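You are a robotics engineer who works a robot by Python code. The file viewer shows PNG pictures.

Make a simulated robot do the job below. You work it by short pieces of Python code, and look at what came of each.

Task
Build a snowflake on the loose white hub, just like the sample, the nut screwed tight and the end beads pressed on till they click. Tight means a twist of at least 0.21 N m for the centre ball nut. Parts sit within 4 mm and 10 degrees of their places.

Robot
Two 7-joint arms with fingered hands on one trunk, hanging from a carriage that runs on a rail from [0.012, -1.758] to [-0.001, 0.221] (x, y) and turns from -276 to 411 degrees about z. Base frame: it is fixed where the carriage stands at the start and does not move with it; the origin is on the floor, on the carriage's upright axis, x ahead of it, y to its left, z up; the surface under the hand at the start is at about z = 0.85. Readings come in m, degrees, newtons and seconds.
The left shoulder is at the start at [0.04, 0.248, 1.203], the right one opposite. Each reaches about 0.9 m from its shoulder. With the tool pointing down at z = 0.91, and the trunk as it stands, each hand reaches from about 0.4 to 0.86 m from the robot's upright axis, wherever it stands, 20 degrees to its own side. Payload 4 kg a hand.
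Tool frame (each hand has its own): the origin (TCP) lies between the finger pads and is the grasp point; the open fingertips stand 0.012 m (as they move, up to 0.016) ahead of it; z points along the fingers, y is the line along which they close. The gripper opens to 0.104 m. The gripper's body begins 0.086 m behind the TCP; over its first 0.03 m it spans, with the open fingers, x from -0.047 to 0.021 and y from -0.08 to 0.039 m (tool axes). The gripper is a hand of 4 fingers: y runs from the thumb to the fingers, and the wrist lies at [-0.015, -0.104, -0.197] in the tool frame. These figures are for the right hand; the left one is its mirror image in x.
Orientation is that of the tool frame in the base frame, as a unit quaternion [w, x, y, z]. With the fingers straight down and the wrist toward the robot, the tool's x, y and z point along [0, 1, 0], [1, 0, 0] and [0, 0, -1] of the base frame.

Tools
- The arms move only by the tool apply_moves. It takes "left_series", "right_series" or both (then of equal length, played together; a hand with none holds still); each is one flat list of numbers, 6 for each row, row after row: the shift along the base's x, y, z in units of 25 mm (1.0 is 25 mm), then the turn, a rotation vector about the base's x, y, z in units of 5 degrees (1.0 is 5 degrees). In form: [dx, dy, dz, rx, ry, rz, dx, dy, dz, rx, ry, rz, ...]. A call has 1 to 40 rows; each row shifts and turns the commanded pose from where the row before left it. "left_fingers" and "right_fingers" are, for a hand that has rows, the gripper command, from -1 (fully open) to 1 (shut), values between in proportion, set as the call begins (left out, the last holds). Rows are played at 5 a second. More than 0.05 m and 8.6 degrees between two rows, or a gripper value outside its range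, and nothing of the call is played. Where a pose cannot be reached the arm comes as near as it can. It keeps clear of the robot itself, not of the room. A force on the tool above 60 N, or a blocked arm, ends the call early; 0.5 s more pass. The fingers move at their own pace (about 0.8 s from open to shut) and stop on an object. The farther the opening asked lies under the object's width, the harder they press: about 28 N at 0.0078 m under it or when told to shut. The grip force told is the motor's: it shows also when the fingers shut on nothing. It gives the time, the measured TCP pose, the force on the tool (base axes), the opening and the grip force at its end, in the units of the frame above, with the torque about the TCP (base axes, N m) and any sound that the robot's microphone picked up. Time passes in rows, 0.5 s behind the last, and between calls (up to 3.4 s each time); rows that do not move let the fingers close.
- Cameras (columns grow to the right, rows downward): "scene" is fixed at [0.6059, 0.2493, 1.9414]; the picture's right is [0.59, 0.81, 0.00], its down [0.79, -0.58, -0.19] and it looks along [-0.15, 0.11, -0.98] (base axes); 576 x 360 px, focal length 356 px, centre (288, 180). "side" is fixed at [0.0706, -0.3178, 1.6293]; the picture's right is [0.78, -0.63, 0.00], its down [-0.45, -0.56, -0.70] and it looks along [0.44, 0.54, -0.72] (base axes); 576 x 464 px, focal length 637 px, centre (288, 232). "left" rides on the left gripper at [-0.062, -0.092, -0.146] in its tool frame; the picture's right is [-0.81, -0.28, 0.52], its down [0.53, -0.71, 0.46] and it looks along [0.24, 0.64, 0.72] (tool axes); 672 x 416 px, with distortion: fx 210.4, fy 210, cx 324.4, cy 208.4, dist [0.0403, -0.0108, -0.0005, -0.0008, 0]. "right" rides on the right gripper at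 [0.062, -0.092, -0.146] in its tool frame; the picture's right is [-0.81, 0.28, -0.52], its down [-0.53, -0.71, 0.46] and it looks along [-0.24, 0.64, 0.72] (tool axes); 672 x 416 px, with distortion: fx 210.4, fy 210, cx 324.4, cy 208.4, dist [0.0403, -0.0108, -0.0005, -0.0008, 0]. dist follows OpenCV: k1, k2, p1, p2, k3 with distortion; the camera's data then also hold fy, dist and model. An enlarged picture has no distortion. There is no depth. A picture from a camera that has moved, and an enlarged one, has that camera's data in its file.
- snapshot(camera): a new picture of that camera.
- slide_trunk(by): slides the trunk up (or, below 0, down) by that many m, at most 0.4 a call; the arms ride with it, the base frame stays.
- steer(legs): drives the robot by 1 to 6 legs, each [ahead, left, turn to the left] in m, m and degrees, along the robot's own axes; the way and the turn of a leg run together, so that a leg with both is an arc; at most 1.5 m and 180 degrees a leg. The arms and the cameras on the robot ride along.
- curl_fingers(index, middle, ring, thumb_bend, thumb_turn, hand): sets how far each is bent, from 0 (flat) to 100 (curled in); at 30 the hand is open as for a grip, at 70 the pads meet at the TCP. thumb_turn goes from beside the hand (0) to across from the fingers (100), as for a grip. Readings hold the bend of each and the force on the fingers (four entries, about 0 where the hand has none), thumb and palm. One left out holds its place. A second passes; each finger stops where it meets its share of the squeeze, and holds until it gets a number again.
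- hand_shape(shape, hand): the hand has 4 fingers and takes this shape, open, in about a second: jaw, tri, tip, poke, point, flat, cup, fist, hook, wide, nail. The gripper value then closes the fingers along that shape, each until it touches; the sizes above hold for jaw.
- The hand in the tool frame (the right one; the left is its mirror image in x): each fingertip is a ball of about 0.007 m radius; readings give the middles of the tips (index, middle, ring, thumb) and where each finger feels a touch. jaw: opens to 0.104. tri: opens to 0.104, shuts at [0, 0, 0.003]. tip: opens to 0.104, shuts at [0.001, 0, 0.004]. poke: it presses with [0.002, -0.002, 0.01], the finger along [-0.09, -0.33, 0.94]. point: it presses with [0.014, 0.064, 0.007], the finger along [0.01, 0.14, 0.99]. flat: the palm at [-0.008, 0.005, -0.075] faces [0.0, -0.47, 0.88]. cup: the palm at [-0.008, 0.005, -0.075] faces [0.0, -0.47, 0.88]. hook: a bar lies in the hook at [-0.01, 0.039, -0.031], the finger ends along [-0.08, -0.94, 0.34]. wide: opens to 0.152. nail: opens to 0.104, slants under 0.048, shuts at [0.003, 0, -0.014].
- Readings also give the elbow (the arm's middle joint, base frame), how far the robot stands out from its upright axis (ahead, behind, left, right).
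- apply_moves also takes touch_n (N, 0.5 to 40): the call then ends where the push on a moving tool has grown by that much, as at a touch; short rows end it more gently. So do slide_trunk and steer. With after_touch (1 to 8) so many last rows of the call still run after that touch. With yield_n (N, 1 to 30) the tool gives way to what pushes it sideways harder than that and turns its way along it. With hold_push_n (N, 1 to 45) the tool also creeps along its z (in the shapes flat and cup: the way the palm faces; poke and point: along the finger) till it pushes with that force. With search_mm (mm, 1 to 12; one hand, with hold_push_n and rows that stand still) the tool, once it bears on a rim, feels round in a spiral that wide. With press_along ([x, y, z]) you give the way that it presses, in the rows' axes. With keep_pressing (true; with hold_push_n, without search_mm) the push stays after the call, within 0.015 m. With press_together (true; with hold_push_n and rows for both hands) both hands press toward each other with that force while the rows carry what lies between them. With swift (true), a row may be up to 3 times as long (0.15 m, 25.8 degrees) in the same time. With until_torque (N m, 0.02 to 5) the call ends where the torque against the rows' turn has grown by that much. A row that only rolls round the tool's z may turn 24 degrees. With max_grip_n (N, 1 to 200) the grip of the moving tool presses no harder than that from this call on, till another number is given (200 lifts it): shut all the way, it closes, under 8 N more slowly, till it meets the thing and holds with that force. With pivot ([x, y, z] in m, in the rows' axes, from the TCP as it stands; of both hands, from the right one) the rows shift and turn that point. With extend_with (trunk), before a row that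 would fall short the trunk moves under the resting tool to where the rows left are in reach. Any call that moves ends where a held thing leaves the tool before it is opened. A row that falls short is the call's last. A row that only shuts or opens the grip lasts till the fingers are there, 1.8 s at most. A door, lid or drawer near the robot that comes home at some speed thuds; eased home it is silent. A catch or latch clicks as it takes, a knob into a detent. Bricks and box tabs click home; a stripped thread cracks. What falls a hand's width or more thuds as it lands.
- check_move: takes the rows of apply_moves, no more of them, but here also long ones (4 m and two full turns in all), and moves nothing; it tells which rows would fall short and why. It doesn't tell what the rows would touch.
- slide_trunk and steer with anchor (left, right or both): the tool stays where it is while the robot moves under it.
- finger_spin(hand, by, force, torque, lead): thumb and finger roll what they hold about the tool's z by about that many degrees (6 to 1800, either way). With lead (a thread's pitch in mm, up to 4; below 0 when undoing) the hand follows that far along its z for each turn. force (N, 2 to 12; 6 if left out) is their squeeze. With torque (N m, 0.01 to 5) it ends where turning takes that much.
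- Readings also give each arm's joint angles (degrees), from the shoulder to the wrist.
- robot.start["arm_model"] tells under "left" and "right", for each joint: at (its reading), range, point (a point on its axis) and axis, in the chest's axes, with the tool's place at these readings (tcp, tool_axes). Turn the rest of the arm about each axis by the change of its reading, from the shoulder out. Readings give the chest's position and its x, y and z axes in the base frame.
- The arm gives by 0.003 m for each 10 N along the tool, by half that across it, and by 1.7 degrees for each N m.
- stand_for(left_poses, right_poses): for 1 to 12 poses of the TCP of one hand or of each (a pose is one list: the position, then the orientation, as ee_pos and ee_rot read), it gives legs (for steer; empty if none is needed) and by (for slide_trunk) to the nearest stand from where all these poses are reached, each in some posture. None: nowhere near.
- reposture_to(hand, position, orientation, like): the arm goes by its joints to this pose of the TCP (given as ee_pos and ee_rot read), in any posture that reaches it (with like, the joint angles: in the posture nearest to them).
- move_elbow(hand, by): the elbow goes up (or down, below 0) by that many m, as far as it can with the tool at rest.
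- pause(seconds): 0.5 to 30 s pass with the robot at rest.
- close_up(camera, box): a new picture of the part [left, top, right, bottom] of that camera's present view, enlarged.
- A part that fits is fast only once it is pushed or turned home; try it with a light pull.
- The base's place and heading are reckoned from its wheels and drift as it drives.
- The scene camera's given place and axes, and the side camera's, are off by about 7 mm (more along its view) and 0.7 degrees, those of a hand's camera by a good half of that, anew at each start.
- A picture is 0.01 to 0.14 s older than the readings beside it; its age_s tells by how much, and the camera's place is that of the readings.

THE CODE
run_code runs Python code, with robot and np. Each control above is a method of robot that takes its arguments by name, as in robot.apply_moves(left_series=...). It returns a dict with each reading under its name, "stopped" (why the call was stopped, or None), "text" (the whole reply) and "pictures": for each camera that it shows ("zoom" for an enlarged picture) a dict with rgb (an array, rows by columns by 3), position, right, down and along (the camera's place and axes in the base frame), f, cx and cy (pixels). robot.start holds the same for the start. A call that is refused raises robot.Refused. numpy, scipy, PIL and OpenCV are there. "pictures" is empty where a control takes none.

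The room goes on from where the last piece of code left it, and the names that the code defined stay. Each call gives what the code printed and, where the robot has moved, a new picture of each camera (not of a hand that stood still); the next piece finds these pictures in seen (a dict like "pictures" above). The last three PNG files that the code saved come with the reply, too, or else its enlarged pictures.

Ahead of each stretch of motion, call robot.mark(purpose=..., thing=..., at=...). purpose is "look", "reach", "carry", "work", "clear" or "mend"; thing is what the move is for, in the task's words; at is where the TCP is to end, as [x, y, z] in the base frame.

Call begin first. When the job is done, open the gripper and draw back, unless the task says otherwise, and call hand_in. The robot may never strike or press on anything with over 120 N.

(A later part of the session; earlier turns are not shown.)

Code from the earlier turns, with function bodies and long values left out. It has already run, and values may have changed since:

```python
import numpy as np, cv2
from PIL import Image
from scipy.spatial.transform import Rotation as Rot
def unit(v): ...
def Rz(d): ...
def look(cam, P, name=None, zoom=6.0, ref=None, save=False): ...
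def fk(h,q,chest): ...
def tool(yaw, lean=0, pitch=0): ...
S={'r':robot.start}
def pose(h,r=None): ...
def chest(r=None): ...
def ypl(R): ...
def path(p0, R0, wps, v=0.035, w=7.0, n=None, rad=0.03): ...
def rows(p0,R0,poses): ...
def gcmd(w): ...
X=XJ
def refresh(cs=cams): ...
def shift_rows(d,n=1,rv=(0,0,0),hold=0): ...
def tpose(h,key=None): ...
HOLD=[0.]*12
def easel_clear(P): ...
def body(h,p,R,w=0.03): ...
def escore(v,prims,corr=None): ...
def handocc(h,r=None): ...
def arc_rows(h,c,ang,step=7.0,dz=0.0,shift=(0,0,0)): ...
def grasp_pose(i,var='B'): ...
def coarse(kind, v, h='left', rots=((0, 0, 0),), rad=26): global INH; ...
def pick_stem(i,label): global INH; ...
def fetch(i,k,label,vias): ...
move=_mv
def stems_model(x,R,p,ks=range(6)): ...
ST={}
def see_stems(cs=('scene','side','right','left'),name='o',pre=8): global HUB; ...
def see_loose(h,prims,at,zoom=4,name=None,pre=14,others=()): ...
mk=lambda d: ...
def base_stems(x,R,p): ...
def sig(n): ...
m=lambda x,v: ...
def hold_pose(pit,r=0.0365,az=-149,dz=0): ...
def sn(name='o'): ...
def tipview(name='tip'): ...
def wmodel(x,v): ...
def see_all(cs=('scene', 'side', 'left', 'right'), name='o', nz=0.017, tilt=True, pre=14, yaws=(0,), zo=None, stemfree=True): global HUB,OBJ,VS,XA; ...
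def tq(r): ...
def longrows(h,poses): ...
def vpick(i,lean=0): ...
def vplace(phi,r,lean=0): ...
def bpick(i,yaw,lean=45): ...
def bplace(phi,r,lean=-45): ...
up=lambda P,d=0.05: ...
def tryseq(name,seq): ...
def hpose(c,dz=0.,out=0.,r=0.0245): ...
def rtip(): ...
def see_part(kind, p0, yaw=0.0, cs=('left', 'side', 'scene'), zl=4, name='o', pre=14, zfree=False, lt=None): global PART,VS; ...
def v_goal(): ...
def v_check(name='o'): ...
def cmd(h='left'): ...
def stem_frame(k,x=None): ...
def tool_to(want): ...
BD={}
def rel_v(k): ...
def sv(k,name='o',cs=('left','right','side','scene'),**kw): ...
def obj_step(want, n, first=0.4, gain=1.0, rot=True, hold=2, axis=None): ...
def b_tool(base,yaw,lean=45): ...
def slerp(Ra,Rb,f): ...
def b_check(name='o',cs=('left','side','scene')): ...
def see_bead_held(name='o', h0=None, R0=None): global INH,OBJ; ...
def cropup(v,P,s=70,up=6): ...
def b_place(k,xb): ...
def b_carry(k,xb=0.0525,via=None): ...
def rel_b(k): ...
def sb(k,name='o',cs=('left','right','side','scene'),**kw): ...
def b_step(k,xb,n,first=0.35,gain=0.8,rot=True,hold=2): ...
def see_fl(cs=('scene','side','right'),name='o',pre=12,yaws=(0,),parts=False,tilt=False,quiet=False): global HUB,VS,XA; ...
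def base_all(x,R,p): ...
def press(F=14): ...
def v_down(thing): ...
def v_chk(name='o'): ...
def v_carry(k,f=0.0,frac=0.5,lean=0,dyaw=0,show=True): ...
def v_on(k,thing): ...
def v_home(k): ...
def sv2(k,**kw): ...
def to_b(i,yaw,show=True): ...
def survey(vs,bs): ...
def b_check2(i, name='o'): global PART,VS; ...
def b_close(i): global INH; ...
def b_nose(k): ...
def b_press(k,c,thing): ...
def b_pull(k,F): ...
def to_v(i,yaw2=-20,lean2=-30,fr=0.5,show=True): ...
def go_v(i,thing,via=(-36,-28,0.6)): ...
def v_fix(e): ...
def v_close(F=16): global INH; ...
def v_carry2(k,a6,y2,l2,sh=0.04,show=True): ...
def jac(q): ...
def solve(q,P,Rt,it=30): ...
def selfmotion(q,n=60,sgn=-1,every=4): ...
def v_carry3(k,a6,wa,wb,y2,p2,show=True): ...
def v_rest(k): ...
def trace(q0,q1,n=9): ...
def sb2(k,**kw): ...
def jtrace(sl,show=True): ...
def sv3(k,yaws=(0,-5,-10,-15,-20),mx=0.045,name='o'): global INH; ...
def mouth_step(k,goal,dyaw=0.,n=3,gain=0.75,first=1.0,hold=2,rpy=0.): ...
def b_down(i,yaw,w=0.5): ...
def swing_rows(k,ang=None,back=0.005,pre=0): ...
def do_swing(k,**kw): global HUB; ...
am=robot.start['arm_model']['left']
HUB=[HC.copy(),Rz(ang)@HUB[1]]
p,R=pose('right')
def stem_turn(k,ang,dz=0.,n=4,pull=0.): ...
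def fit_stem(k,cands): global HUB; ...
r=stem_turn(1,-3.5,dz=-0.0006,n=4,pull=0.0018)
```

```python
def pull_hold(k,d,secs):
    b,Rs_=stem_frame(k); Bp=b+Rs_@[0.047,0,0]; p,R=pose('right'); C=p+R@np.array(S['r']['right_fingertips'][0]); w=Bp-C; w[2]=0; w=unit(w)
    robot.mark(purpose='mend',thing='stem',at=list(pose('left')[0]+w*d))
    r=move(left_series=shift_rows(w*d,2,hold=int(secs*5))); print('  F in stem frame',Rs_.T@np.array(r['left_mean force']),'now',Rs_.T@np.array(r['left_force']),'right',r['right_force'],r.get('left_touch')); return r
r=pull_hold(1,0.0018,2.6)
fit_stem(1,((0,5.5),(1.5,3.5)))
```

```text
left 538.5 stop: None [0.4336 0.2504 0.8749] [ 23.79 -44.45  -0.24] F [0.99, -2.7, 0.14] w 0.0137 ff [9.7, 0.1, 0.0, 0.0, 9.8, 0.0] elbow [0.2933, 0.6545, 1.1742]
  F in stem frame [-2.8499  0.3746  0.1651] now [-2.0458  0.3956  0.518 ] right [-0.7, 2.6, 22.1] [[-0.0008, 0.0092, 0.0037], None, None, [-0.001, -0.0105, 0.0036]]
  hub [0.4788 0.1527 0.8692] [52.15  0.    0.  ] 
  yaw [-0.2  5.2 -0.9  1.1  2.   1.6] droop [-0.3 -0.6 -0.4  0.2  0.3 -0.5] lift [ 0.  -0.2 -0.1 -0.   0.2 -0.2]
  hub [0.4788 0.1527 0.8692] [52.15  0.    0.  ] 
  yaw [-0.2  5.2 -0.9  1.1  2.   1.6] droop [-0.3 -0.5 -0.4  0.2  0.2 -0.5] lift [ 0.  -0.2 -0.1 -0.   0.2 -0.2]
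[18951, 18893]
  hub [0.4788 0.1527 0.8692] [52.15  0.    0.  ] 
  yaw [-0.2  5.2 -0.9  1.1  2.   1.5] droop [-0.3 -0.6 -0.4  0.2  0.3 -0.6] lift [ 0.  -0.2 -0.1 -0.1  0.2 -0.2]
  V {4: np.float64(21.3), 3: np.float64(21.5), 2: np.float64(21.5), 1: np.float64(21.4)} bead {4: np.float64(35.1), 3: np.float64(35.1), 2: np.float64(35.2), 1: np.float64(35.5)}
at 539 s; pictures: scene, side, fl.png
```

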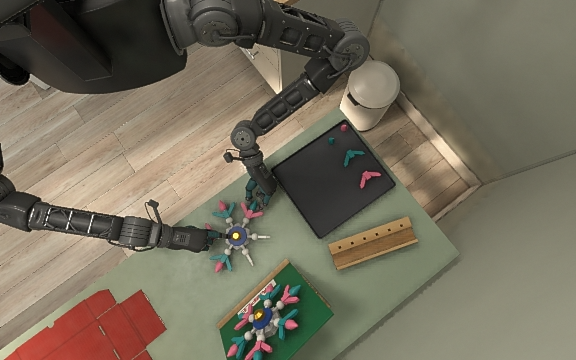

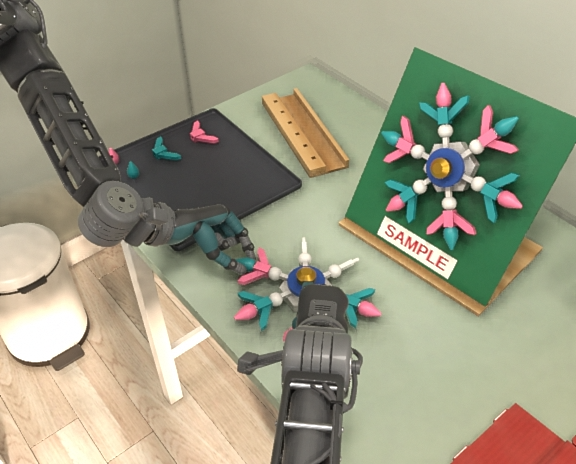

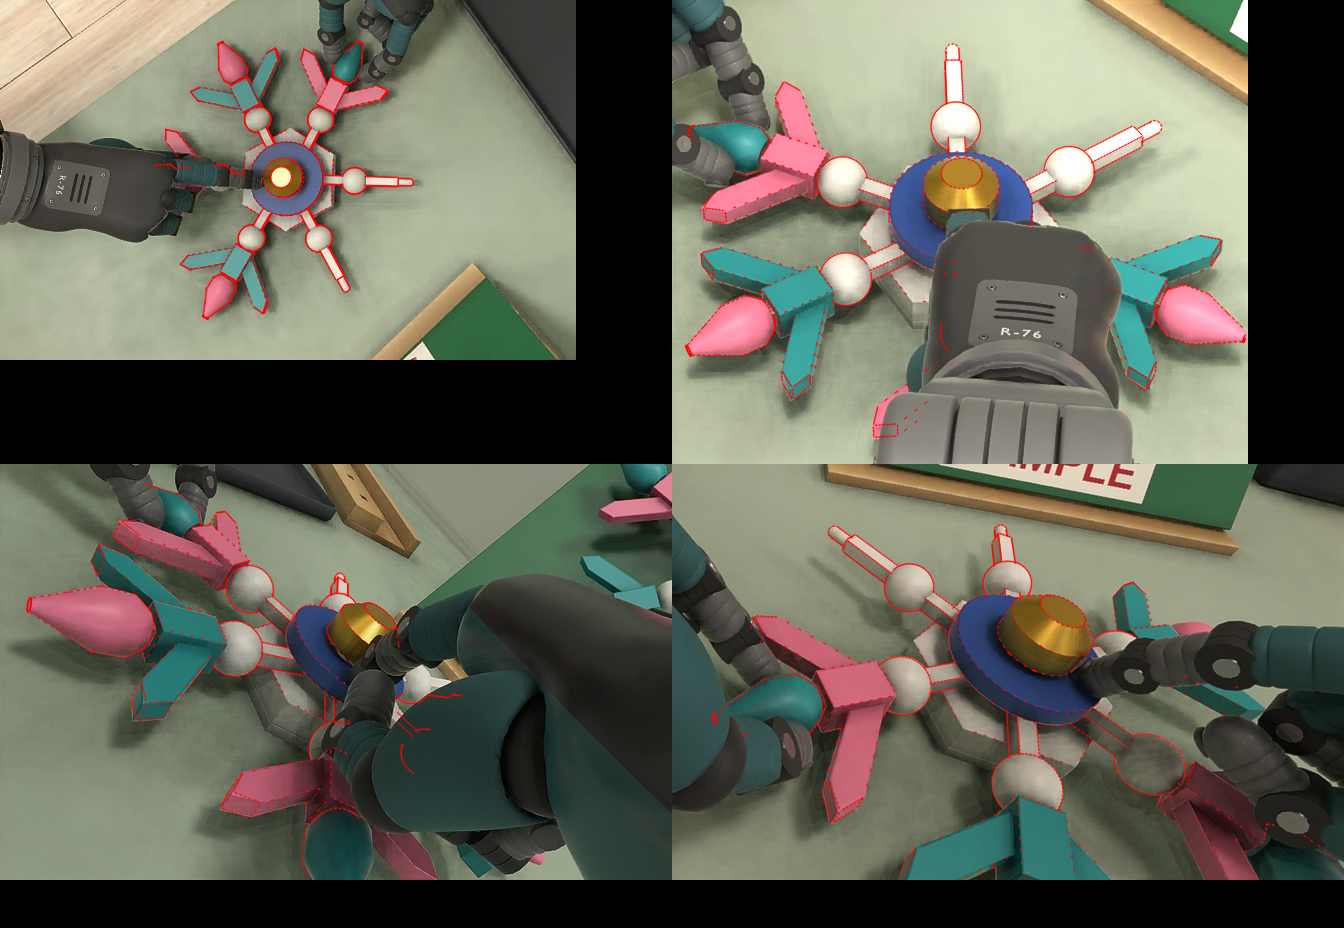

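```python
def pull_hold(k,d,n):
    b,Rs_=stem_frame(k); Bp=b+Rs_@[0.047,0,0]; p,R=pose('right'); C=p+R@np.array(S['r']['right_fingertips'][0]); w=Bp-C; w[2]=0; w=unit(w)
    robot.mark(purpose='mend',thing='stem',at=list(pose('left')[0]+w*d))
    r=move(left_series=shift_rows(w*d*0.5,2)+shift_rows(w*d*0.5,n-6,hold=4)); print('  F in stem frame',Rs_.T@np.array(r['left_mean force']),'right',r['right_force'],r.get('left_touch')); return r
r=pull_hold(1,0.0018,40)
fit_stem(1,((0.5,4.5),(1.5,3.0)))
```

```text
left 547.2 stop: None [0.4332 0.2508 0.8755] [ 23.79 -44.45  -0.24] F [0.94, -2.77, 0.37] w 0.0137 ff [9.4, 0.0, 0.1, 0.0, 9.2, 0.1] elbow [0.2912, 0.6555, 1.1738]
  F in stem frame [-2.8883  0.4377  0.3992] right [-1.2, 2.1, 21.8] [[-0.001, 0.0105, 0.0042], None, None, [-0.0016, -0.0112, 0.0042]]
  hub [0.4785 0.1535 0.8692] [52.9  0.   0. ] 
  yaw [-0.3  3.6 -0.8  1.2  2.   1.5] droop [-0.3 -0.3 -0.5 -0.   0.3 -0.6] lift [ 0.1 -0.2 -0.1 -0.1  0.1 -0.3]
  hub [0.4785 0.1535 0.8692] [52.92  0.    0.  ] 
  yaw [-0.3  3.5 -0.8  1.2  1.9  1.5] droop [-0.2 -0.3 -0.5 -0.1  0.3 -0.6] lift [ 0.1 -0.2 -0.1 -0.2  0.1 -0.3]
[18782, 18853]
  hub [0.4786 0.1536 0.8692] [52.89  0.    0.  ] 
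  yaw [-0.3  3.6 -0.8  1.2  2.   1.5] droop [-0.2 -0.3 -0.5  0.   0.4 -0.5] lift [ 0.  -0.2 -0.1 -0.1  0.2 -0.3]
  V {4: np.float64(21.3), 3: np.float64(21.4), 2: np.float64(21.6), 1: np.float64(21.6)} bead {4: np.float64(35.2), 3: np.float64(34.9), 2: np.float64(35.3), 1: np.float64(35.6)}
at 547 s; pictures: scene, side, fl.png
```

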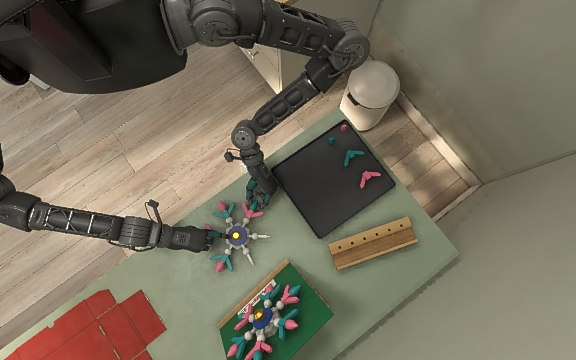

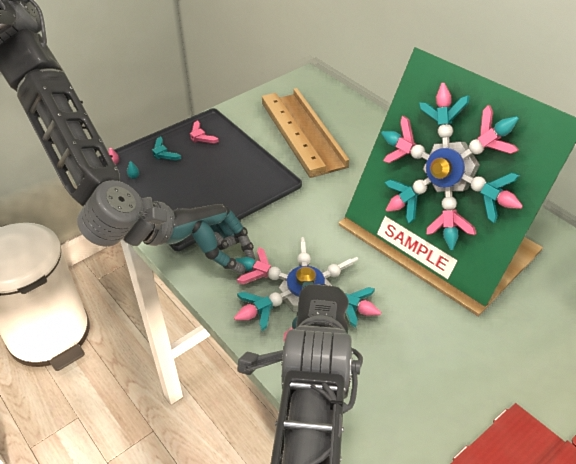

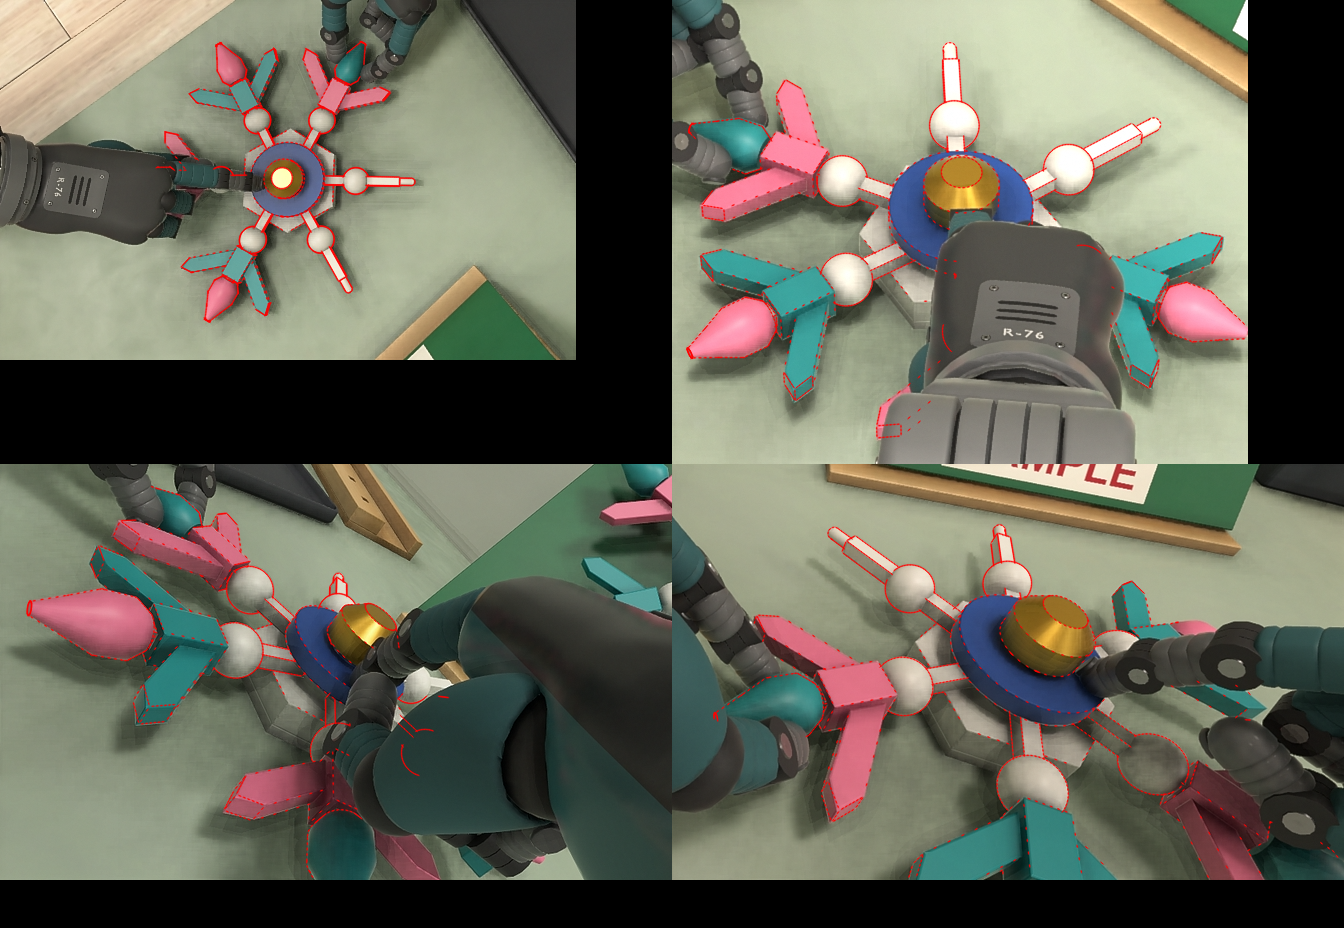

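```python
r=pull_hold(1,0.0018,40)
fit_stem(1,((0.8,2.0),))
if ST['ay1']>1.2 and BD[1]<0.036:
    n=int(min(40,max(12,(ST['ay1']-0.5)/0.19*5-3)))
    r=pull_hold(1,0.0014*n/40,n)
    fit_stem(1,((0.6,0.7),))
```

```text
left 555.4 stop: None [0.4326 0.2519 0.8751] [ 23.64 -44.52  -0.2 ] F [0.43, -1.76, 0.17] w 0.0143 ff [4.6, 0.1, 0.0, 0.1, 4.6, 0.0] elbow [0.2911, 0.6574, 1.1762]
  F in stem frame [-1.766   0.4002  0.1806] right [-0.3, 1.0, 23.2] [[-0.0014, 0.0102, 0.004], None, None, [-0.0008, -0.0111, 0.0049]]
  hub [0.4788 0.1533 0.8692] [53.3  0.   0. ] 
  yaw [-0.4  2.9 -0.8  1.2  1.9  1.5] droop [-0.2 -0.4 -0.5  0.1  0.3 -0.5] lift [ 0.1 -0.2 -0.1 -0.1  0.1 -0.3]
[18877]
  hub [0.4787 0.1532 0.8692] [53.23  0.    0.  ] 
  yaw [-0.2  3.  -0.7  1.3  2.   1.6] droop [-0.2 -0.5 -0.5 -0.   0.4 -0.5] lift [ 0.1 -0.3 -0.1 -0.1  0.1 -0.3]
  V {4: np.float64(21.3), 3: np.float64(21.4), 2: np.float64(21.5), 1: np.float64(21.6)} bead {4: np.float64(35.1), 3: np.float64(34.9), 2: np.float64(35.3), 1: np.float64(35.5)}
left 563.6 stop: None [0.433  0.2529 0.8741] [ 23.49 -44.35  -0.3 ] F [-0.01, 0.22, 0.04] w 0.0144 ff [3.8, 0.0, 0.1, 0.1, 3.8, 0.0] elbow [0.2916, 0.6548, 1.1745]
  F in stem frame [ 0.2021 -0.0882  0.0383] right [-0.4, -0.3, 21.6] [[-0.0016, 0.0088, 0.0057], None, None, [-0.0022, -0.0101, 0.005]]
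  hub [0.4793 0.1518 0.8692] [53.26  0.    0.  ] 
  yaw [-0.3  2.9 -0.8  1.3  1.9  1.5] droop [-0.2 -0.6 -0.5  0.2  0.3 -0.5] lift [ 0.  -0.3 -0.1 -0.   0.1 -0.3]
[18841]
  hub [0.4794 0.1519 0.8692] [53.25  0.    0.  ] 
  yaw [-0.2  3.  -0.7  1.3  1.9  1.5] droop [-0.3 -0.6 -0.6  0.1  0.3 -0.5] lift [ 0.  -0.3 -0.1 -0.   0.1 -0.3]
  V {4: np.float64(21.2), 3: np.float64(21.5), 2: np.float64(21.5), 1: np.float64(21.5)} bead {4: np.float64(35.2), 3: np.float64(34.9), 2: np.float64(35.3), 1: np.float64(35.3)}
at 564 s; pictures: scene, right, side, fl.png
```

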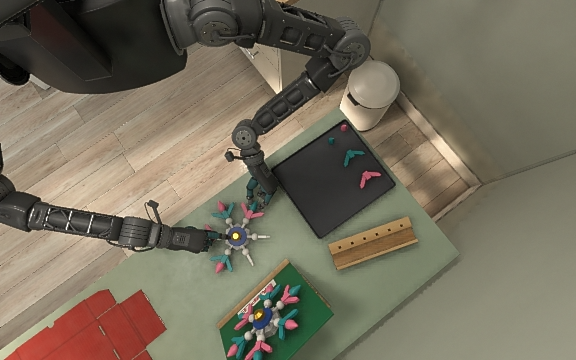

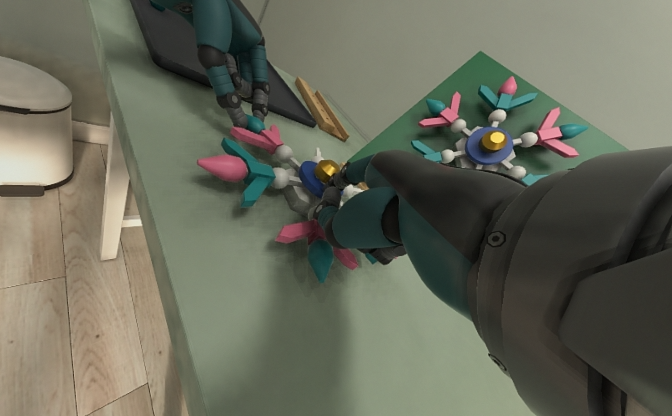

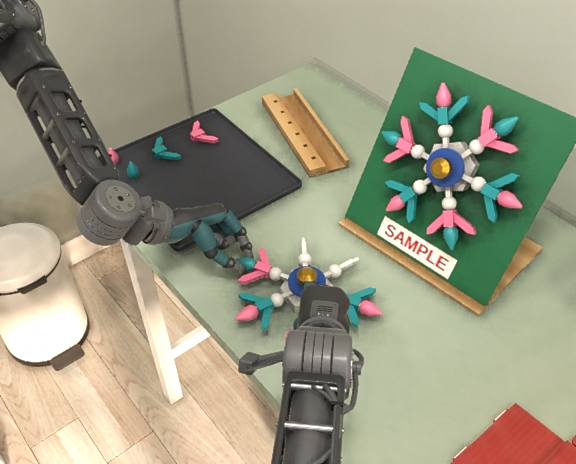

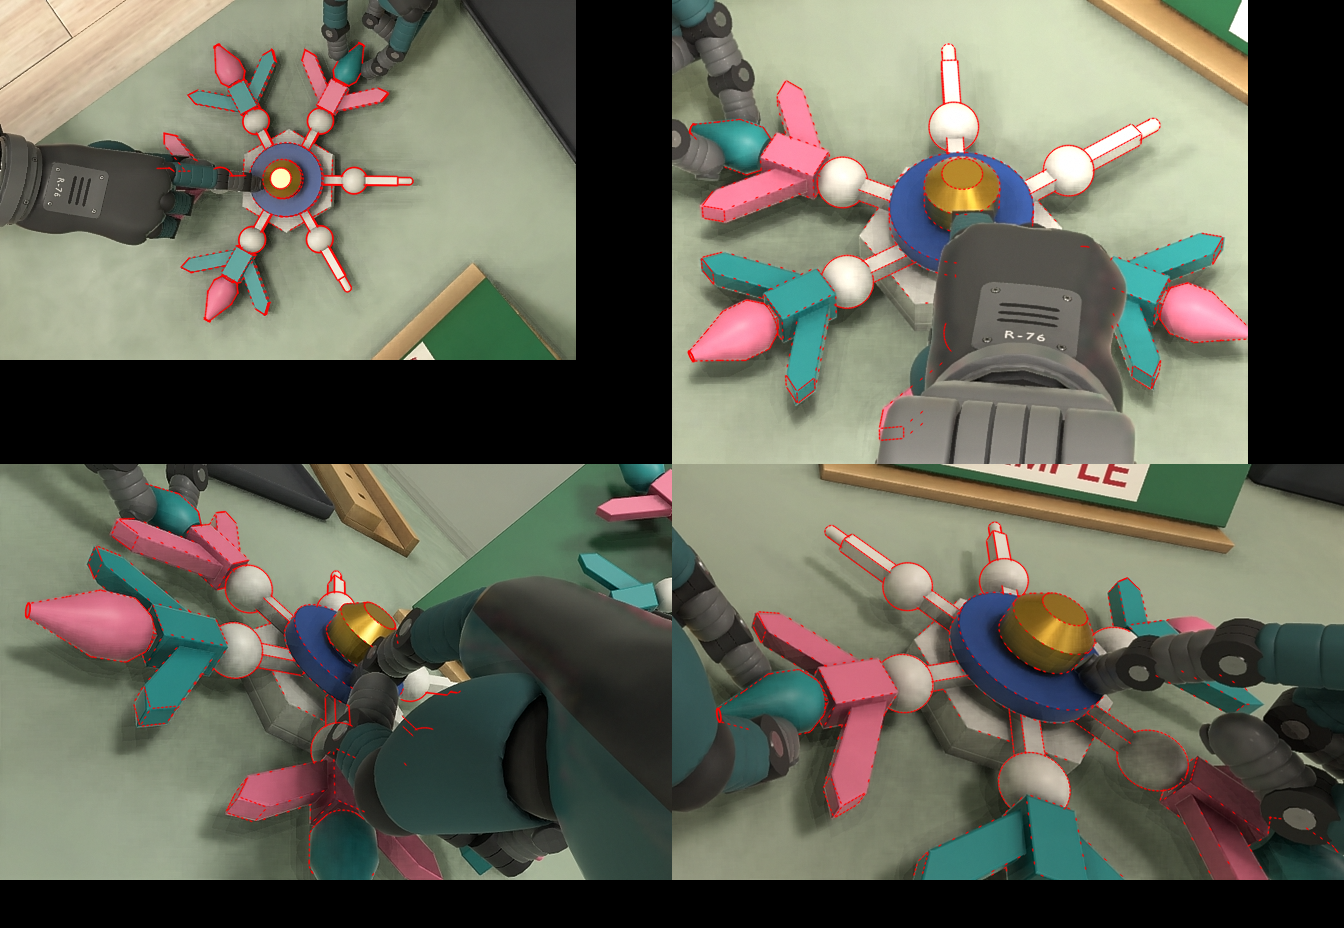

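```python
b,Rs_=stem_frame(1); u=Rs_[:,0]; p,R=tpose('left'); print(R.T@(b+u*0.0353-p), p-cmd())
des=np.array([-0.0096,-0.0005,0.0110]); pg=b+u*0.0353-R@des; d=pg-p; print(d,Rs_.T@d)
```

```text
[-0.0153 -0.0008  0.0155] [ 0.002  -0.0012 -0.0003]
[ 0.0026 -0.0067  0.0007] [-0.0072  0.0006  0.0008]
at 564 s; pictures: none, as the robot has not moved
```

```python
robot.mark(purpose='mend',thing='stem',at=list(pg))
r=move(left_series=[0.]*6+shift_rows(Rs_@[-0.0066,0.0003,0.0006],3,hold=1),left_fingers=gcmd(0.0215))
see_fl(name=None,cs=('scene','side','right','left')); b,Rs_=stem_frame(1); u=Rs_[:,0]; p,R=tpose('left'); e=R.T@(b+u*0.0353-p); print(e,p-cmd())
refresh(['scene']); v=look('scene',b+u*0.045,zoom=6); Image.fromarray(cropup(v,b+u*0.045,s=90,up=4)).save('pinch.png')
```

```text
left 565.7 stop: None [0.4348 0.2459 0.8753] [ 23.55 -44.56  -0.41] F [0.8, 0.6, 0.3] w 0.0205 ff [0.0, 0.0, 0.1, 0.0, 0.0, 0.0] elbow [0.2927, 0.6529, 1.1706]
  hub [0.4796 0.152  0.8692] [53.06  0.    0.  ] 
  yaw [-0.3  3.  -0.8  1.3  1.8  1.5] droop [-0.3 -0.6 -0.5  0.   0.2 -0.5] lift [ 0.1 -0.2 -0.1 -0.1  0.1 -0.3]
[-0.0092  0.0013  0.0111] [ 0.0008 -0.0025  0.0002]
at 566 s; pictures: scene, right, left, side, pinch.png
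```

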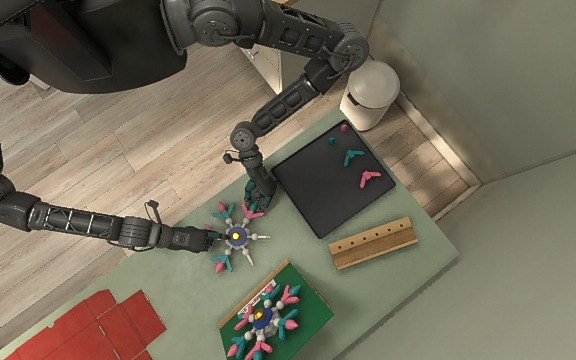

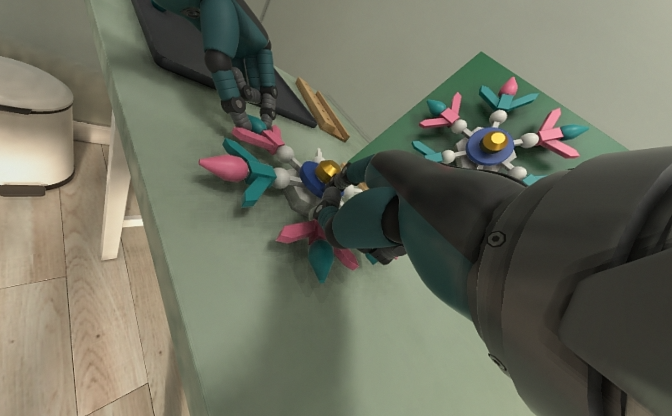

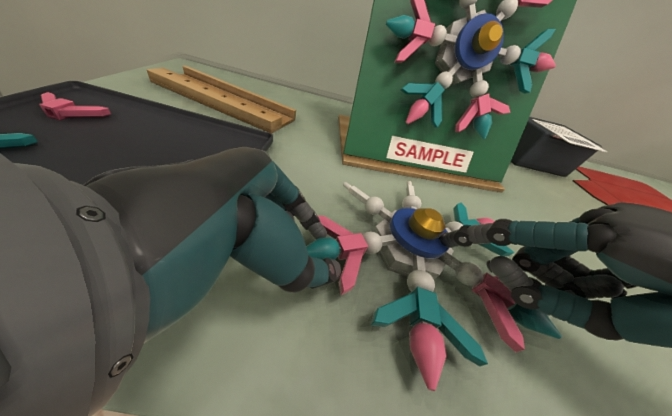

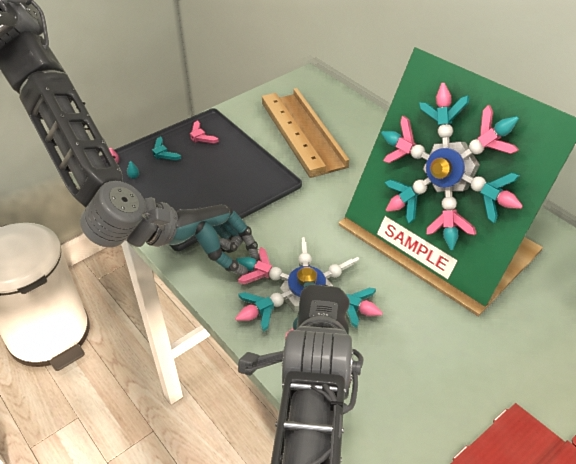

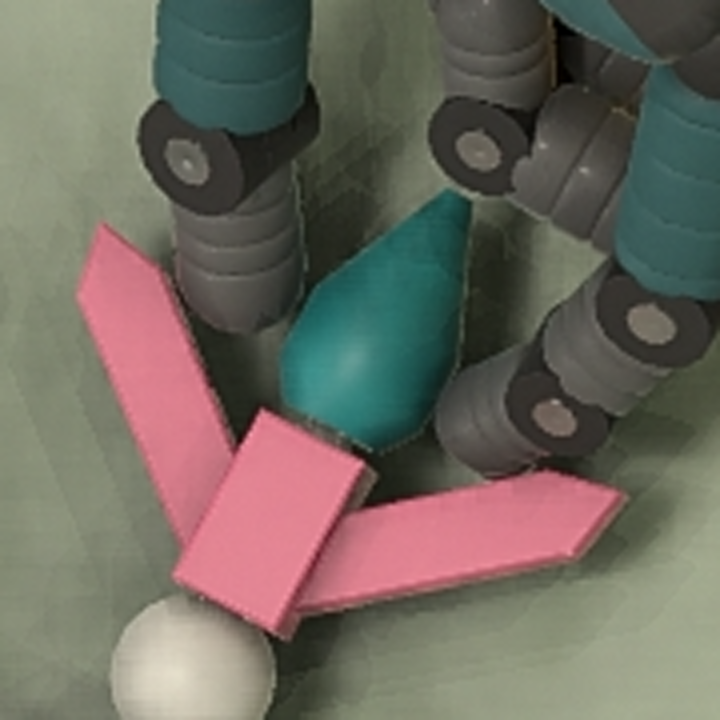

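```python
Bp=b+Rs_@[0.047,0,0]; p,R=pose('right'); C=p+R@np.array(S['r']['right_fingertips'][0]); w=Bp-C; w[2]=0; w=unit(w)
robot.mark(purpose='mend',thing='stem',at=list(pose('left')[0]+w*0.006))
r=move(left_series=[0.]*18+shift_rows(w*0.0048,3)+shift_rows(w*0.0015,30,hold=4),left_fingers=1,max_grip_n=12)
print('  F in stem frame',Rs_.T@np.array(r['left_mean force']),'right',r['right_force'],r.get('left_touch'))
fit_stem(1,((0.8,1.6),))
```

```text
left 574.3 stop: None [0.4341 0.2499 0.8747] [ 23.55 -44.56  -0.41] F [0.68, -2.82, 0.55] w 0.0157 ff [11.1, 0.0, 0.0, 0.0, 11.4, 0.1] elbow [0.293, 0.6513, 1.1766]
  F in stem frame [-2.8264  0.6276  0.5787] right [-1.0, 3.0, 22.6] [[-0.0012, 0.0113, 0.0044], None, None, [-0.001, -0.0093, 0.0036]]
  hub [0.4781 0.155  0.8692] [53.91  0.    0.  ] 
  yaw [-0.5  1.7 -0.8  1.3  1.7  1.4] droop [-0.2 -0.5 -0.5  0.1  0.3 -0.6] lift [ 0.1 -0.2 -0.1 -0.2 -0.  -0.4]
[18615]
  hub [0.4781 0.155  0.8692] [53.87  0.    0.  ] 
  yaw [-0.3  1.7 -0.8  1.4  1.8  1.5] droop [-0.3 -0.5 -0.5  0.1  0.3 -0.5] lift [ 0.1 -0.2 -0.1 -0.2  0.  -0.3]
  V {4: np.float64(21.3), 3: np.float64(21.4), 2: np.float64(21.6), 1: np.float64(21.6)} bead {4: np.float64(35.2), 3: np.float64(34.7), 2: np.float64(35.3), 1: np.float64(35.6)}
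at 574 s; pictures: scene, left, side, fl.png
```

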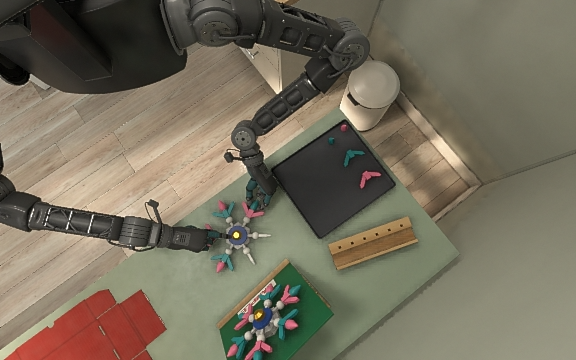

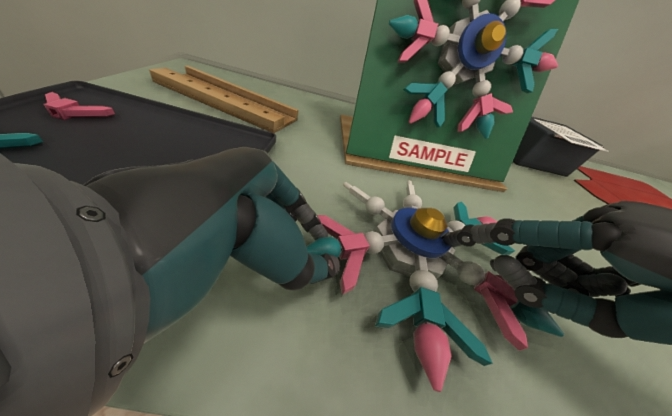

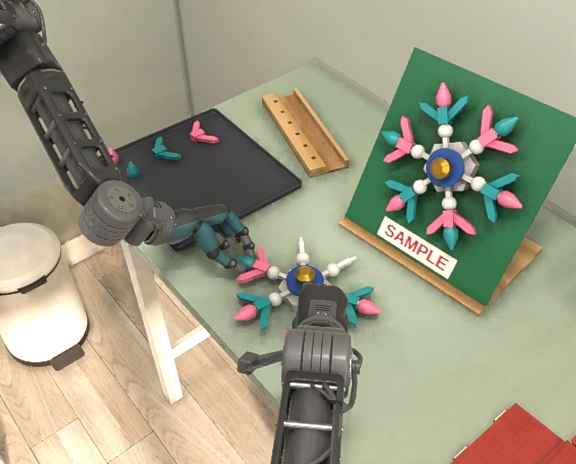

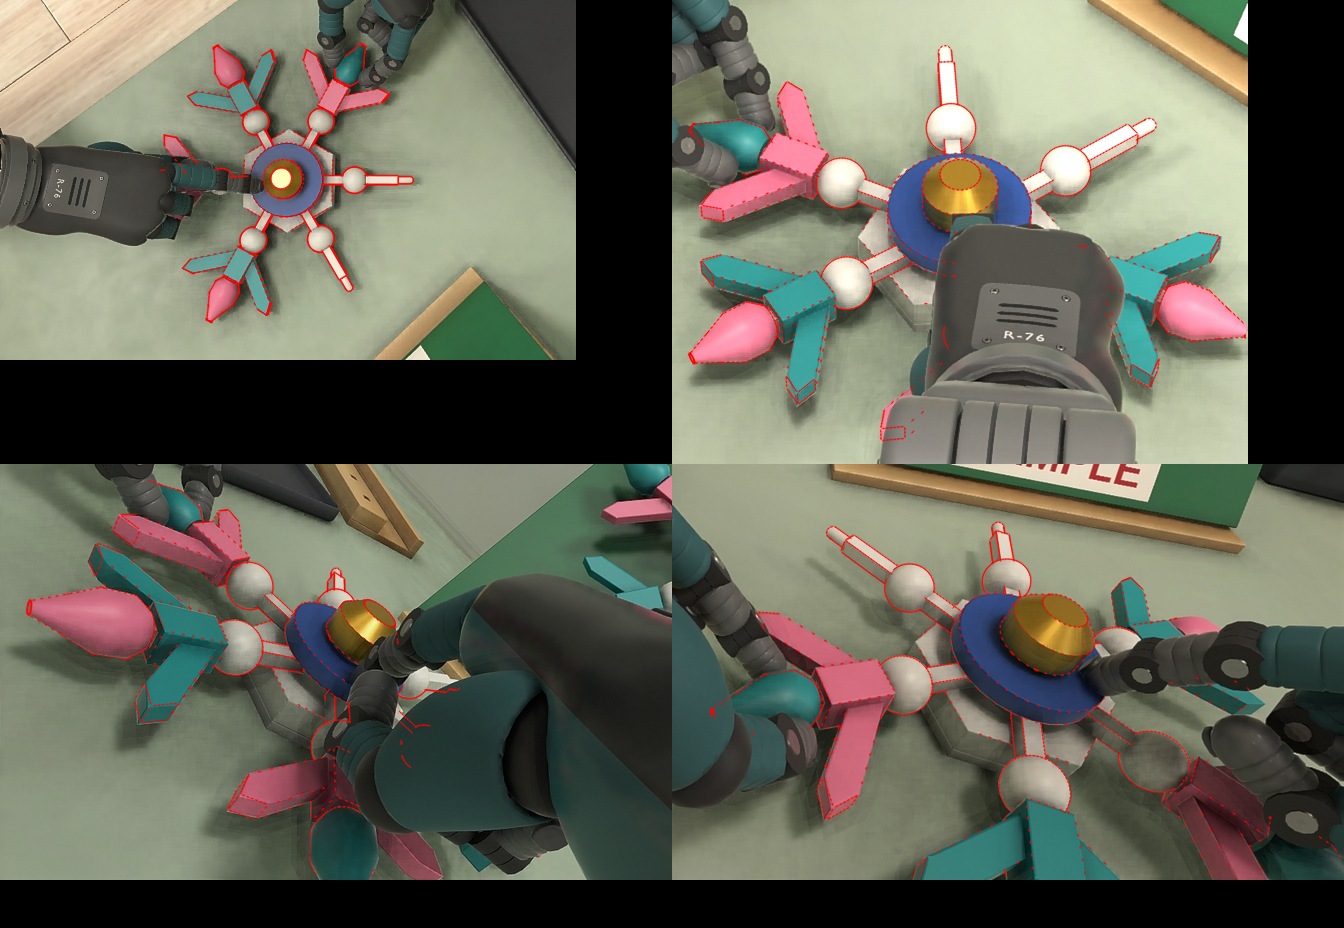

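```python
CH=chest(); q0=np.array(S['r']['left_joint angles'],float); print(q0)
pv,Rv=vpick(5); print(pv,ypl(Rv))
hv=pv+[0,0,0.035]
for seed in ([-60,50,30,115,80,-35,-20],[-40,70,10,115,80,-25,-20],[-20,90,-10,115,80,-15,-20],[0,100,-40,115,80,-10,0],[-10,40,-10,115,50,-50,10]):
    q=solve(np.array(seed,float),hv,Rv); p,R,pts,_=fk('left',q,CH); print(np.round(q).astype(int),np.round(pts[3],2),np.round(q[5]*np.array([np.cos(np.radians(q[4])),np.sin(np.radians(q[4]))])))
```

```text
[ 10.3  67.1 -73.6 128.  146.7  65.9 -18. ]
[0.4918 0.6117 0.868 ] [-40.86   0.     0.  ]
[-64  48  46 106  94 -44 -48] [0.09 0.71 1.22] [  3. -44.]
[-66  49  46 106  95 -42 -48] [0.09 0.72 1.22] [  4. -42.]
[-27 120 -53 106  75  33  20] [0.34 0.64 1.44] [ 9. 32.]
[  65  113 -112  106  145  -17  -77] [0.18 0.73 1.36] [ 14. -10.]
[-60  45  46 106  90 -48 -47] [0.08 0.7  1.2 ] [  0. -48.]
at 574 s; pictures: none, as the robot has not moved
```

```python
LIM=np.array(am['range'])
def bend(q): return q[5]*np.array([np.cos(np.radians(q[4])),np.sin(np.radians(q[4]))])
qa=solve(np.array([-60,45,46,106,90,-48,-47.]),hv,Rv)
print('down'); o=selfmotion(qa,n=24,sgn=-1,every=4)
print('up'); o=selfmotion(qa,n=60,sgn=1,every=5)
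def solve_lim(q,P,Rt,margin=14,it=25):
    q=q.copy()
    for _ in range(it):
        J,p,R,pts=jac(q); e=np.r_[P-p,Rot.from_matrix(Rt@R.T).as_rotvec()]
        dq=J.T@np.linalg.solve(J@J.T+1e-5*np.eye(6),e)
        nv=np.linalg.svd(J)[2][-1]; over=np.maximum(q-(LIM[:,1]-margin),0)+np.minimum(q-(LIM[:,0]+margin),0); over[3]=0
        dq+=-nv*(nv@np.radians(over))*0.3
        m=np.abs(dq).max(); q+=np.degrees(dq*min(1,0.08/max(m,1e-9)))
        if np.linalg.norm(e)<1e-5 and abs(nv@over)<0.3: break
    return q
def jtrace2(sl,q=None,show=True,sub=2):
    q=np.array(S['r']['left_joint angles'],float) if q is None else q.copy(); p,R,pts,_=fk('left',q,CH); out=[]
    for a in np.array(sl).reshape(-1,6):
        for _ in range(sub):
            p=p+a[:3]*0.025/sub; R=Rot.from_rotvec(np.radians(a[3:]*5/sub)).as_matrix()@R; q=solve_lim(q,p,R,it=8)
        out.append(q.copy())
    out=np.array(out)
    if show: print('   j5',np.round(out[:,4]).astype(int),'\n   j6',np.round(out[:,5]).astype(int),'\n   end',np.round(out[-1]).astype(int),np.round(fk('left',out[-1],CH)[2][3],2))
    return out
for via in ((-36,-28,0.6),(-50,-35,0.45),(-55,-20,0.45),(-45,-45,0.35)):
    sl,pv,ok=to_v(5,*via); jtrace2(sl)
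```

```text
down
[-57.  43.  46. 106.  88. -50. -47.] [0.08  0.697 1.183]
[-46.  34.  47. 106.  79. -62. -49.] [0.072 0.662 1.13 ]
[-35.  26.  50. 106.  71. -73. -52.] [0.078 0.618 1.082]
[-24.  19.  55. 106.  62. -83. -57.] [0.097 0.569 1.043]
[-14.  12.  60. 106.  53. -93. -63.] [0.126 0.519 1.017]
[  -3.    7.   67.  106.   43. -101.  -70.] [0.164 0.471 1.005]
up
[-63.  47.  46. 106.  93. -45. -48.] [0.088 0.71  1.21 ]
[-78.  56.  49. 106. 105. -33. -50.] [0.115 0.729 1.269]
[-93.  62.  55. 106. 119. -25. -58.] [0.144 0.734 1.312]
[-106.   65.   62.  106.  134.  -19.  -68.] [0.168 0.733 1.341]
[-118.   68.   70.  106.  150.  -16.  -81.] [0.187 0.729 1.36 ]
[-129.   69.   77.  106.  167.  -15.  -94.] [0.203 0.724 1.375]
[-140.   69.   84.  106.  183.  -15. -108.] [0.219 0.718 1.387]
[-151.   70.   92.  106.  199.  -15. -122.] [0.234 0.712 1.398]
[-163.   69.  100.  106.  215.  -17. -134.] [0.252 0.703 1.409]
[-177.   68.  109.  106.  229.  -20. -146.] [0.273 0.69  1.42 ]
[-192.   65.  119.  106.  243.  -26. -155.] [0.301 0.67  1.431]
[-208.   60.  127.  106.  255.  -33. -161.] [0.338 0.64  1.439]
V 5 -36 -28 0.6 16 every row is in reach
   j5 [147 147 147 145 141 134 121  96  62  43  34  35  37  39  42  43] 
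   j6 [66 66 65 55 44 34 24 16 16 23 28 26 24 21 19 18] 
   end [  9 112 -74 106  43  18  39] [0.26 0.7  1.42]
V 5 -50 -35 0.45 19 every row is in reach
   j5 [147 147 147 144 140 133 121  98  58  32  19   9   9  13  17  21  26  30  32] 
   j6 [66 66 65 55 44 33 24 16 14 19 26 33 34 31 27 24 20 18 16] 
   end [ 19 111 -80 106  32  16  48] [0.25 0.7  1.41]
V 5 -55 -20 0.45 20 every row is in reach
   j5 [147 147 147 145 143 141 136 129 116  75  45  36  30  29  31  34  37  41  44  46] 
   j6 [66 66 65 57 48 39 30 21 13  6 11 17 23 24 22 21 20 19 19 19] 
   end [  7 112 -72 106  46  19  37] [0.27 0.69 1.42]
V 5 -45 -45 0.35 19 every row is in reach
   j5 [147 147 147 143 138 129 111  77  39  17   1  -2   3   7  11  15  19  22  24] 
   j6 [66 66 65 53 42 31 21 16 18 25 34 37 34 30 27 23 20 17 15] 
   end [ 25 111 -85 106  24  15  55] [0.24 0.71 1.4 ]
at 574 s; pictures: scene, side
```

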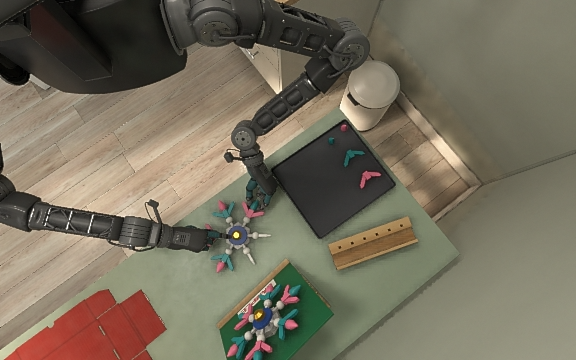

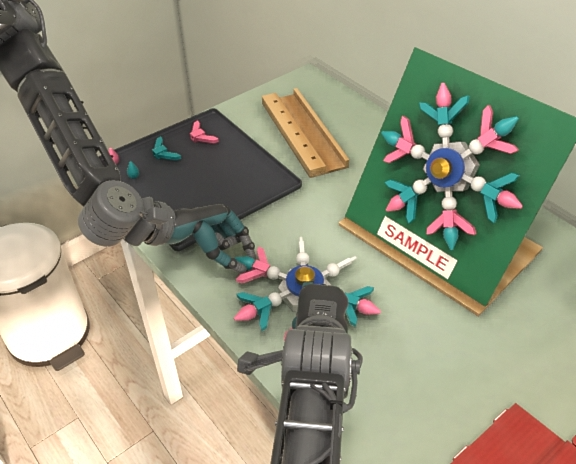

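```python
def trace2(q0,q1,n=11):
    for t in np.linspace(0,1,n):
        q=q0+(q1-q0)*t; p,R,pts,_=fk('left',q,CH); B,rad=body('left',p,R,0.024)
        print('  ',np.round(p,3),ypl(R),'easel %.3f'%(easel_clear(B)-rad).min(),'low %.3f'%(B[:,2]-rad).min(),'elbow',np.round(pts[3],2),'wrist',np.round(pts[5],2))
p0=cmd(); R0=pose('left')[1]; pm,Rm,_,_=fk('left',q0,CH); print('model err',pm-pose('left')[0])
ps_=p0-R0[:,2]*0.028+[0,0,0.035]
qs=solve(q0,ps_,R0); print(np.round(qs),ps_)
for seed in ([-50,38,47,106,82,-57,-48],[-35,26,50,106,71,-73,-52]):
    qe=solve(np.array(seed,float),pv+[0,0,0.06],Rv); print(np.round(qe)); trace2(qs,qe)
```

```text
model err [-0.0006  0.0014  0.001 ]
[ 10.  76. -72. 139. 149.  68. -18.] [0.4241 0.2712 0.9293]
[-51.  38.  50. 108.  83. -60. -46.]
   [0.424 0.271 0.929] [ 23.55 -44.56  -0.41] easel 0.199 low 0.917 elbow [0.29 0.68 1.22] wrist [0.27 0.37 1.06]
   [0.445 0.215 0.96 ] [  7.97 -52.77  -7.24] easel 0.174 low 0.944 elbow [0.29 0.67 1.2 ] wrist [0.3  0.35 1.06]
   [0.463 0.179 0.992] [-12.29 -56.41 -20.78] easel 0.154 low 0.975 elbow [0.28 0.67 1.18] wrist [0.33 0.34 1.06]
   [0.479 0.162 1.018] [-31.61 -54.13 -34.94] easel 0.139 low 1.001 elbow [0.26 0.67 1.17] wrist [0.36 0.34 1.07]
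   [0.497 0.166 1.031] [-43.91 -47.33 -43.09] easel 0.127 low 1.012 elbow [0.24 0.67 1.15] wrist [0.39 0.36 1.07]
   [0.517 0.189 1.031] [-49.35 -38.36 -44.7 ] easel 0.112 low 1.010 elbow [0.22 0.67 1.14] wrist [0.42 0.39 1.07]
   [0.536 0.232 1.017] [-50.42 -28.83 -41.53] easel 0.100 low 0.995 elbow [0.19 0.67 1.14] wrist [0.44 0.43 1.08]
   [0.55  0.298 0.992] [-49.15 -19.67 -34.88] easel 0.117 low 0.970 elbow [0.17 0.67 1.14] wrist [0.46 0.48 1.08]
   [0.552 0.386 0.963] [-46.82 -11.51 -25.44] easel 0.166 low 0.943 elbow [0.14 0.68 1.14] wrist [0.46 0.54 1.09]
   [0.535 0.493 0.938] [-44.04  -4.85 -13.65] easel 0.252 low 0.922 elbow [0.1  0.68 1.14] wrist [0.45 0.62 1.1 ]
   [0.492 0.612 0.928] [-40.86  -0.    -0.  ] easel 0.367 low 0.916 elbow [0.07 0.68 1.16] wrist [0.42 0.69 1.13]
[-35.  27.  52. 108.  72. -75. -50.]
   [0.424 0.271 0.929] [ 23.55 -44.56  -0.41] easel 0.199 low 0.917 elbow [0.29 0.68 1.22] wrist [0.27 0.37 1.06]
   [0.449 0.199 0.975] [  3.6  -54.9  -10.25] easel 0.168 low 0.958 elbow [0.29 0.67 1.2 ] wrist [0.3  0.34 1.06]
   [0.468 0.152 1.024] [-23.77 -58.03 -30.21] easel 0.153 low 1.005 elbow [0.28 0.66 1.17] wrist [0.34 0.33 1.07]
   [0.485 0.131 1.064] [-46.36 -52.53 -47.52] easel 0.147 low 1.031 elbow [0.27 0.65 1.15] wrist [0.37 0.32 1.09]
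   [0.505 0.133 1.087] [-57.19 -42.25 -54.5 ] easel 0.138 low 1.044 elbow [0.25 0.65 1.13] wrist [0.41 0.34 1.1 ]
   [0.53  0.157 1.091] [-59.97 -30.83 -54.  ] easel 0.131 low 1.055 elbow [0.23 0.64 1.12] wrist [0.44 0.36 1.11]
   [0.557 0.205 1.075] [-58.51 -20.1  -48.85] easel 0.106 low 1.050 elbow [0.21 0.64 1.1 ] wrist [0.47 0.41 1.12]
   [0.579 0.277 1.043] [-55.07 -11.03 -40.3 ] easel 0.097 low 1.020 elbow [0.18 0.64 1.09] wrist [0.49 0.46 1.12]
   [0.583 0.375 1.002] [-50.88  -4.34 -28.93] easel 0.149 low 0.981 elbow [0.15 0.63 1.09] wrist [0.48 0.53 1.12]
   [0.558 0.49  0.96 ] [-46.3   -0.58 -15.24] easel 0.244 low 0.943 elbow [0.11 0.63 1.08] wrist [0.46 0.61 1.12]
   [0.492 0.612 0.928] [-40.86   0.    -0.  ] easel 0.367 low 0.916 elbow [0.08 0.62 1.09] wrist [0.42 0.69 1.13]
at 574 s; pictures: none, as the robot has not moved
```

```python
ps_=p0-R0[:,2]*0.024+[0,0,0.016]+Rz(20)[:,0]*0.012
qs=solve(q0,ps_,R0); print(np.round(qs),np.round(fk('left',qs,CH)[2][3],3))
o=selfmotion(qs,n=32,sgn=-1,every=3)
```

```text
[ 10.  74. -72. 134. 148.  65. -17.] [0.294 0.673 1.212]
[  7.  74. -69. 134. 148.  65. -18.] [0.289 0.675 1.209]
[ -3.  73. -58. 134. 148.  63. -20.] [0.274 0.679 1.201]
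[-13.  70. -48. 134. 148.  61. -24.] [0.256 0.683 1.192]
[-22.  67. -38. 134. 148.  59. -28.] [0.232 0.686 1.18 ]
[-30.  61. -28. 134. 148.  56. -34.] [0.201 0.686 1.164]
[-36.  54. -21. 134. 148.  52. -42.] [0.163 0.681 1.146]
[-40.  46. -15. 134. 150.  48. -51.] [0.121 0.669 1.128]
[-42.  38. -10. 134. 153.  44. -61.] [0.081 0.649 1.111]
[-44.  29.  -6. 134. 157.  40. -72.] [0.045 0.623 1.097]
[-45.  21.  -3. 134. 161.  38. -83.] [0.014 0.594 1.086]
[-45.  14.  -1. 134. 167.  36. -94.] [-0.011  0.562  1.078]
at 574 s; pictures: none, as the robot has not moved
```

```python
def route(p0,R0,wps,v=0.034):
    return rows(p0,R0,list(path(p0,R0,wps,v=v,w=8.0,rad=0.02)))
def miss(out):
    B=np.array([bend(q) for q in out]); best=(99,0)
    for a,b in zip(B[:-1],B[1:]):
        t=np.clip(-a@(b-a)/max((b-a)@(b-a),1e-9),0,1); c=a+t*(b-a); d=np.linalg.norm(c)
        if d<best[0]: best=(d,np.sign(a[0]*b[1]-a[1]*b[0]))
    return best[0]*best[1]
ql=o[18]; print(np.round(ql))
for qq,nm in ((ql,'low'),(qs,'as is')):
  print(nm)
  for yw,ln,fr in ((-36,-28,0.5),(-25,-35,0.4),(-20,-40,0.3),(-30,-20,0.4),(-45,-15,0.4),(-45,-5,0.4),(-55,-10,0.35),(-40,-30,0.3),(-55,-5,0.25)):
    w2=np.r_[ps_[:2]*(1-fr)+hv[:2]*fr+[0.015,0],0.935]
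    sl=route(ps_,R0,[(w2,tool(yw,ln)),(hv,Rv)]); out=jtrace2(sl,q=qq,show=False,sub=3)
    print(yw,ln,fr,len(sl)//6,'miss %.1f'%miss(out),np.round(out[-1]).astype(int),np.round(fk('left',out[-1],CH)[2][3],2),'j4max',round(out[:,3].max()))
```

```text
[-40.  46. -15. 134. 150.  48. -51.]
low
-36 -28 0.5 15 miss 1.9 [-52  40  46 106  85 -55 -48] [0.08 0.68 1.16] j4max 134
-25 -35 0.4 14 miss 0.8 [-52  40  46 106  85 -55 -48] [0.08 0.68 1.16] j4max 134
-20 -40 0.3 15 miss 0.3 [-52  40  46 106  85 -55 -48] [0.08 0.68 1.16] j4max 134
-30 -20 0.4 15 miss 0.8 [-52  39  46 106  85 -55 -48] [0.08 0.68 1.16] j4max 134
-45 -15 0.4 17 miss 0.5 [-52  39  46 106  85 -55 -48] [0.08 0.68 1.16] j4max 134
-45 -5 0.4 18 miss 18.5 [  -2    6   67  106  222  102 -251] [0.17 0.47 1.  ] j4max 135
-55 -10 0.35 19 miss 9.9 [  -2    6   67  106  222  102 -251] [0.17 0.47 1.  ] j4max 134
-40 -30 0.3 17 miss 0.0 [-52  40  46 106  85 -55 -48] [0.08 0.68 1.16] j4max 134
-55 -5 0.25 20 miss -0.0 [  66  113 -113  106  145  -17  -76] [0.18 0.73 1.35] j4max 134
as is
-36 -28 0.5 15 miss -11.8 [ 10 112 -75 106  43  19  39] [0.26 0.7  1.42] j4max 134
-25 -35 0.4 14 miss -12.7 [ 10 111 -75 106  42  19  40] [0.26 0.7  1.41] j4max 134
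-20 -40 0.3 15 miss -13.7 [ 10 112 -75 106  43  19  39] [0.26 0.7  1.42] j4max 134
-30 -20 0.4 15 miss 0.1 [  66  113 -113  106  144  -17  -76] [0.18 0.73 1.35] j4max 134
-45 -15 0.4 17 miss 0.0 [  61  112 -110  106  150  -16  -81] [0.19 0.73 1.36] j4max 134
-45 -5 0.4 18 miss 0.0 [  63  113 -111  106  148  -17  -78] [0.18 0.73 1.36] j4max 135
-55 -10 0.35 19 miss 0.0 [  61  112 -110  106  150  -16  -81] [0.19 0.73 1.36] j4max 134
-40 -30 0.3 17 miss -4.9 [ 10 111 -75 106  42  19  40] [0.26 0.7  1.41] j4max 134
-55 -5 0.25 20 miss 0.0 [  61  112 -110  106  150  -16  -81] [0.19 0.73 1.36] j4max 134
at 574 s; pictures: none, as the robot has not moved
```

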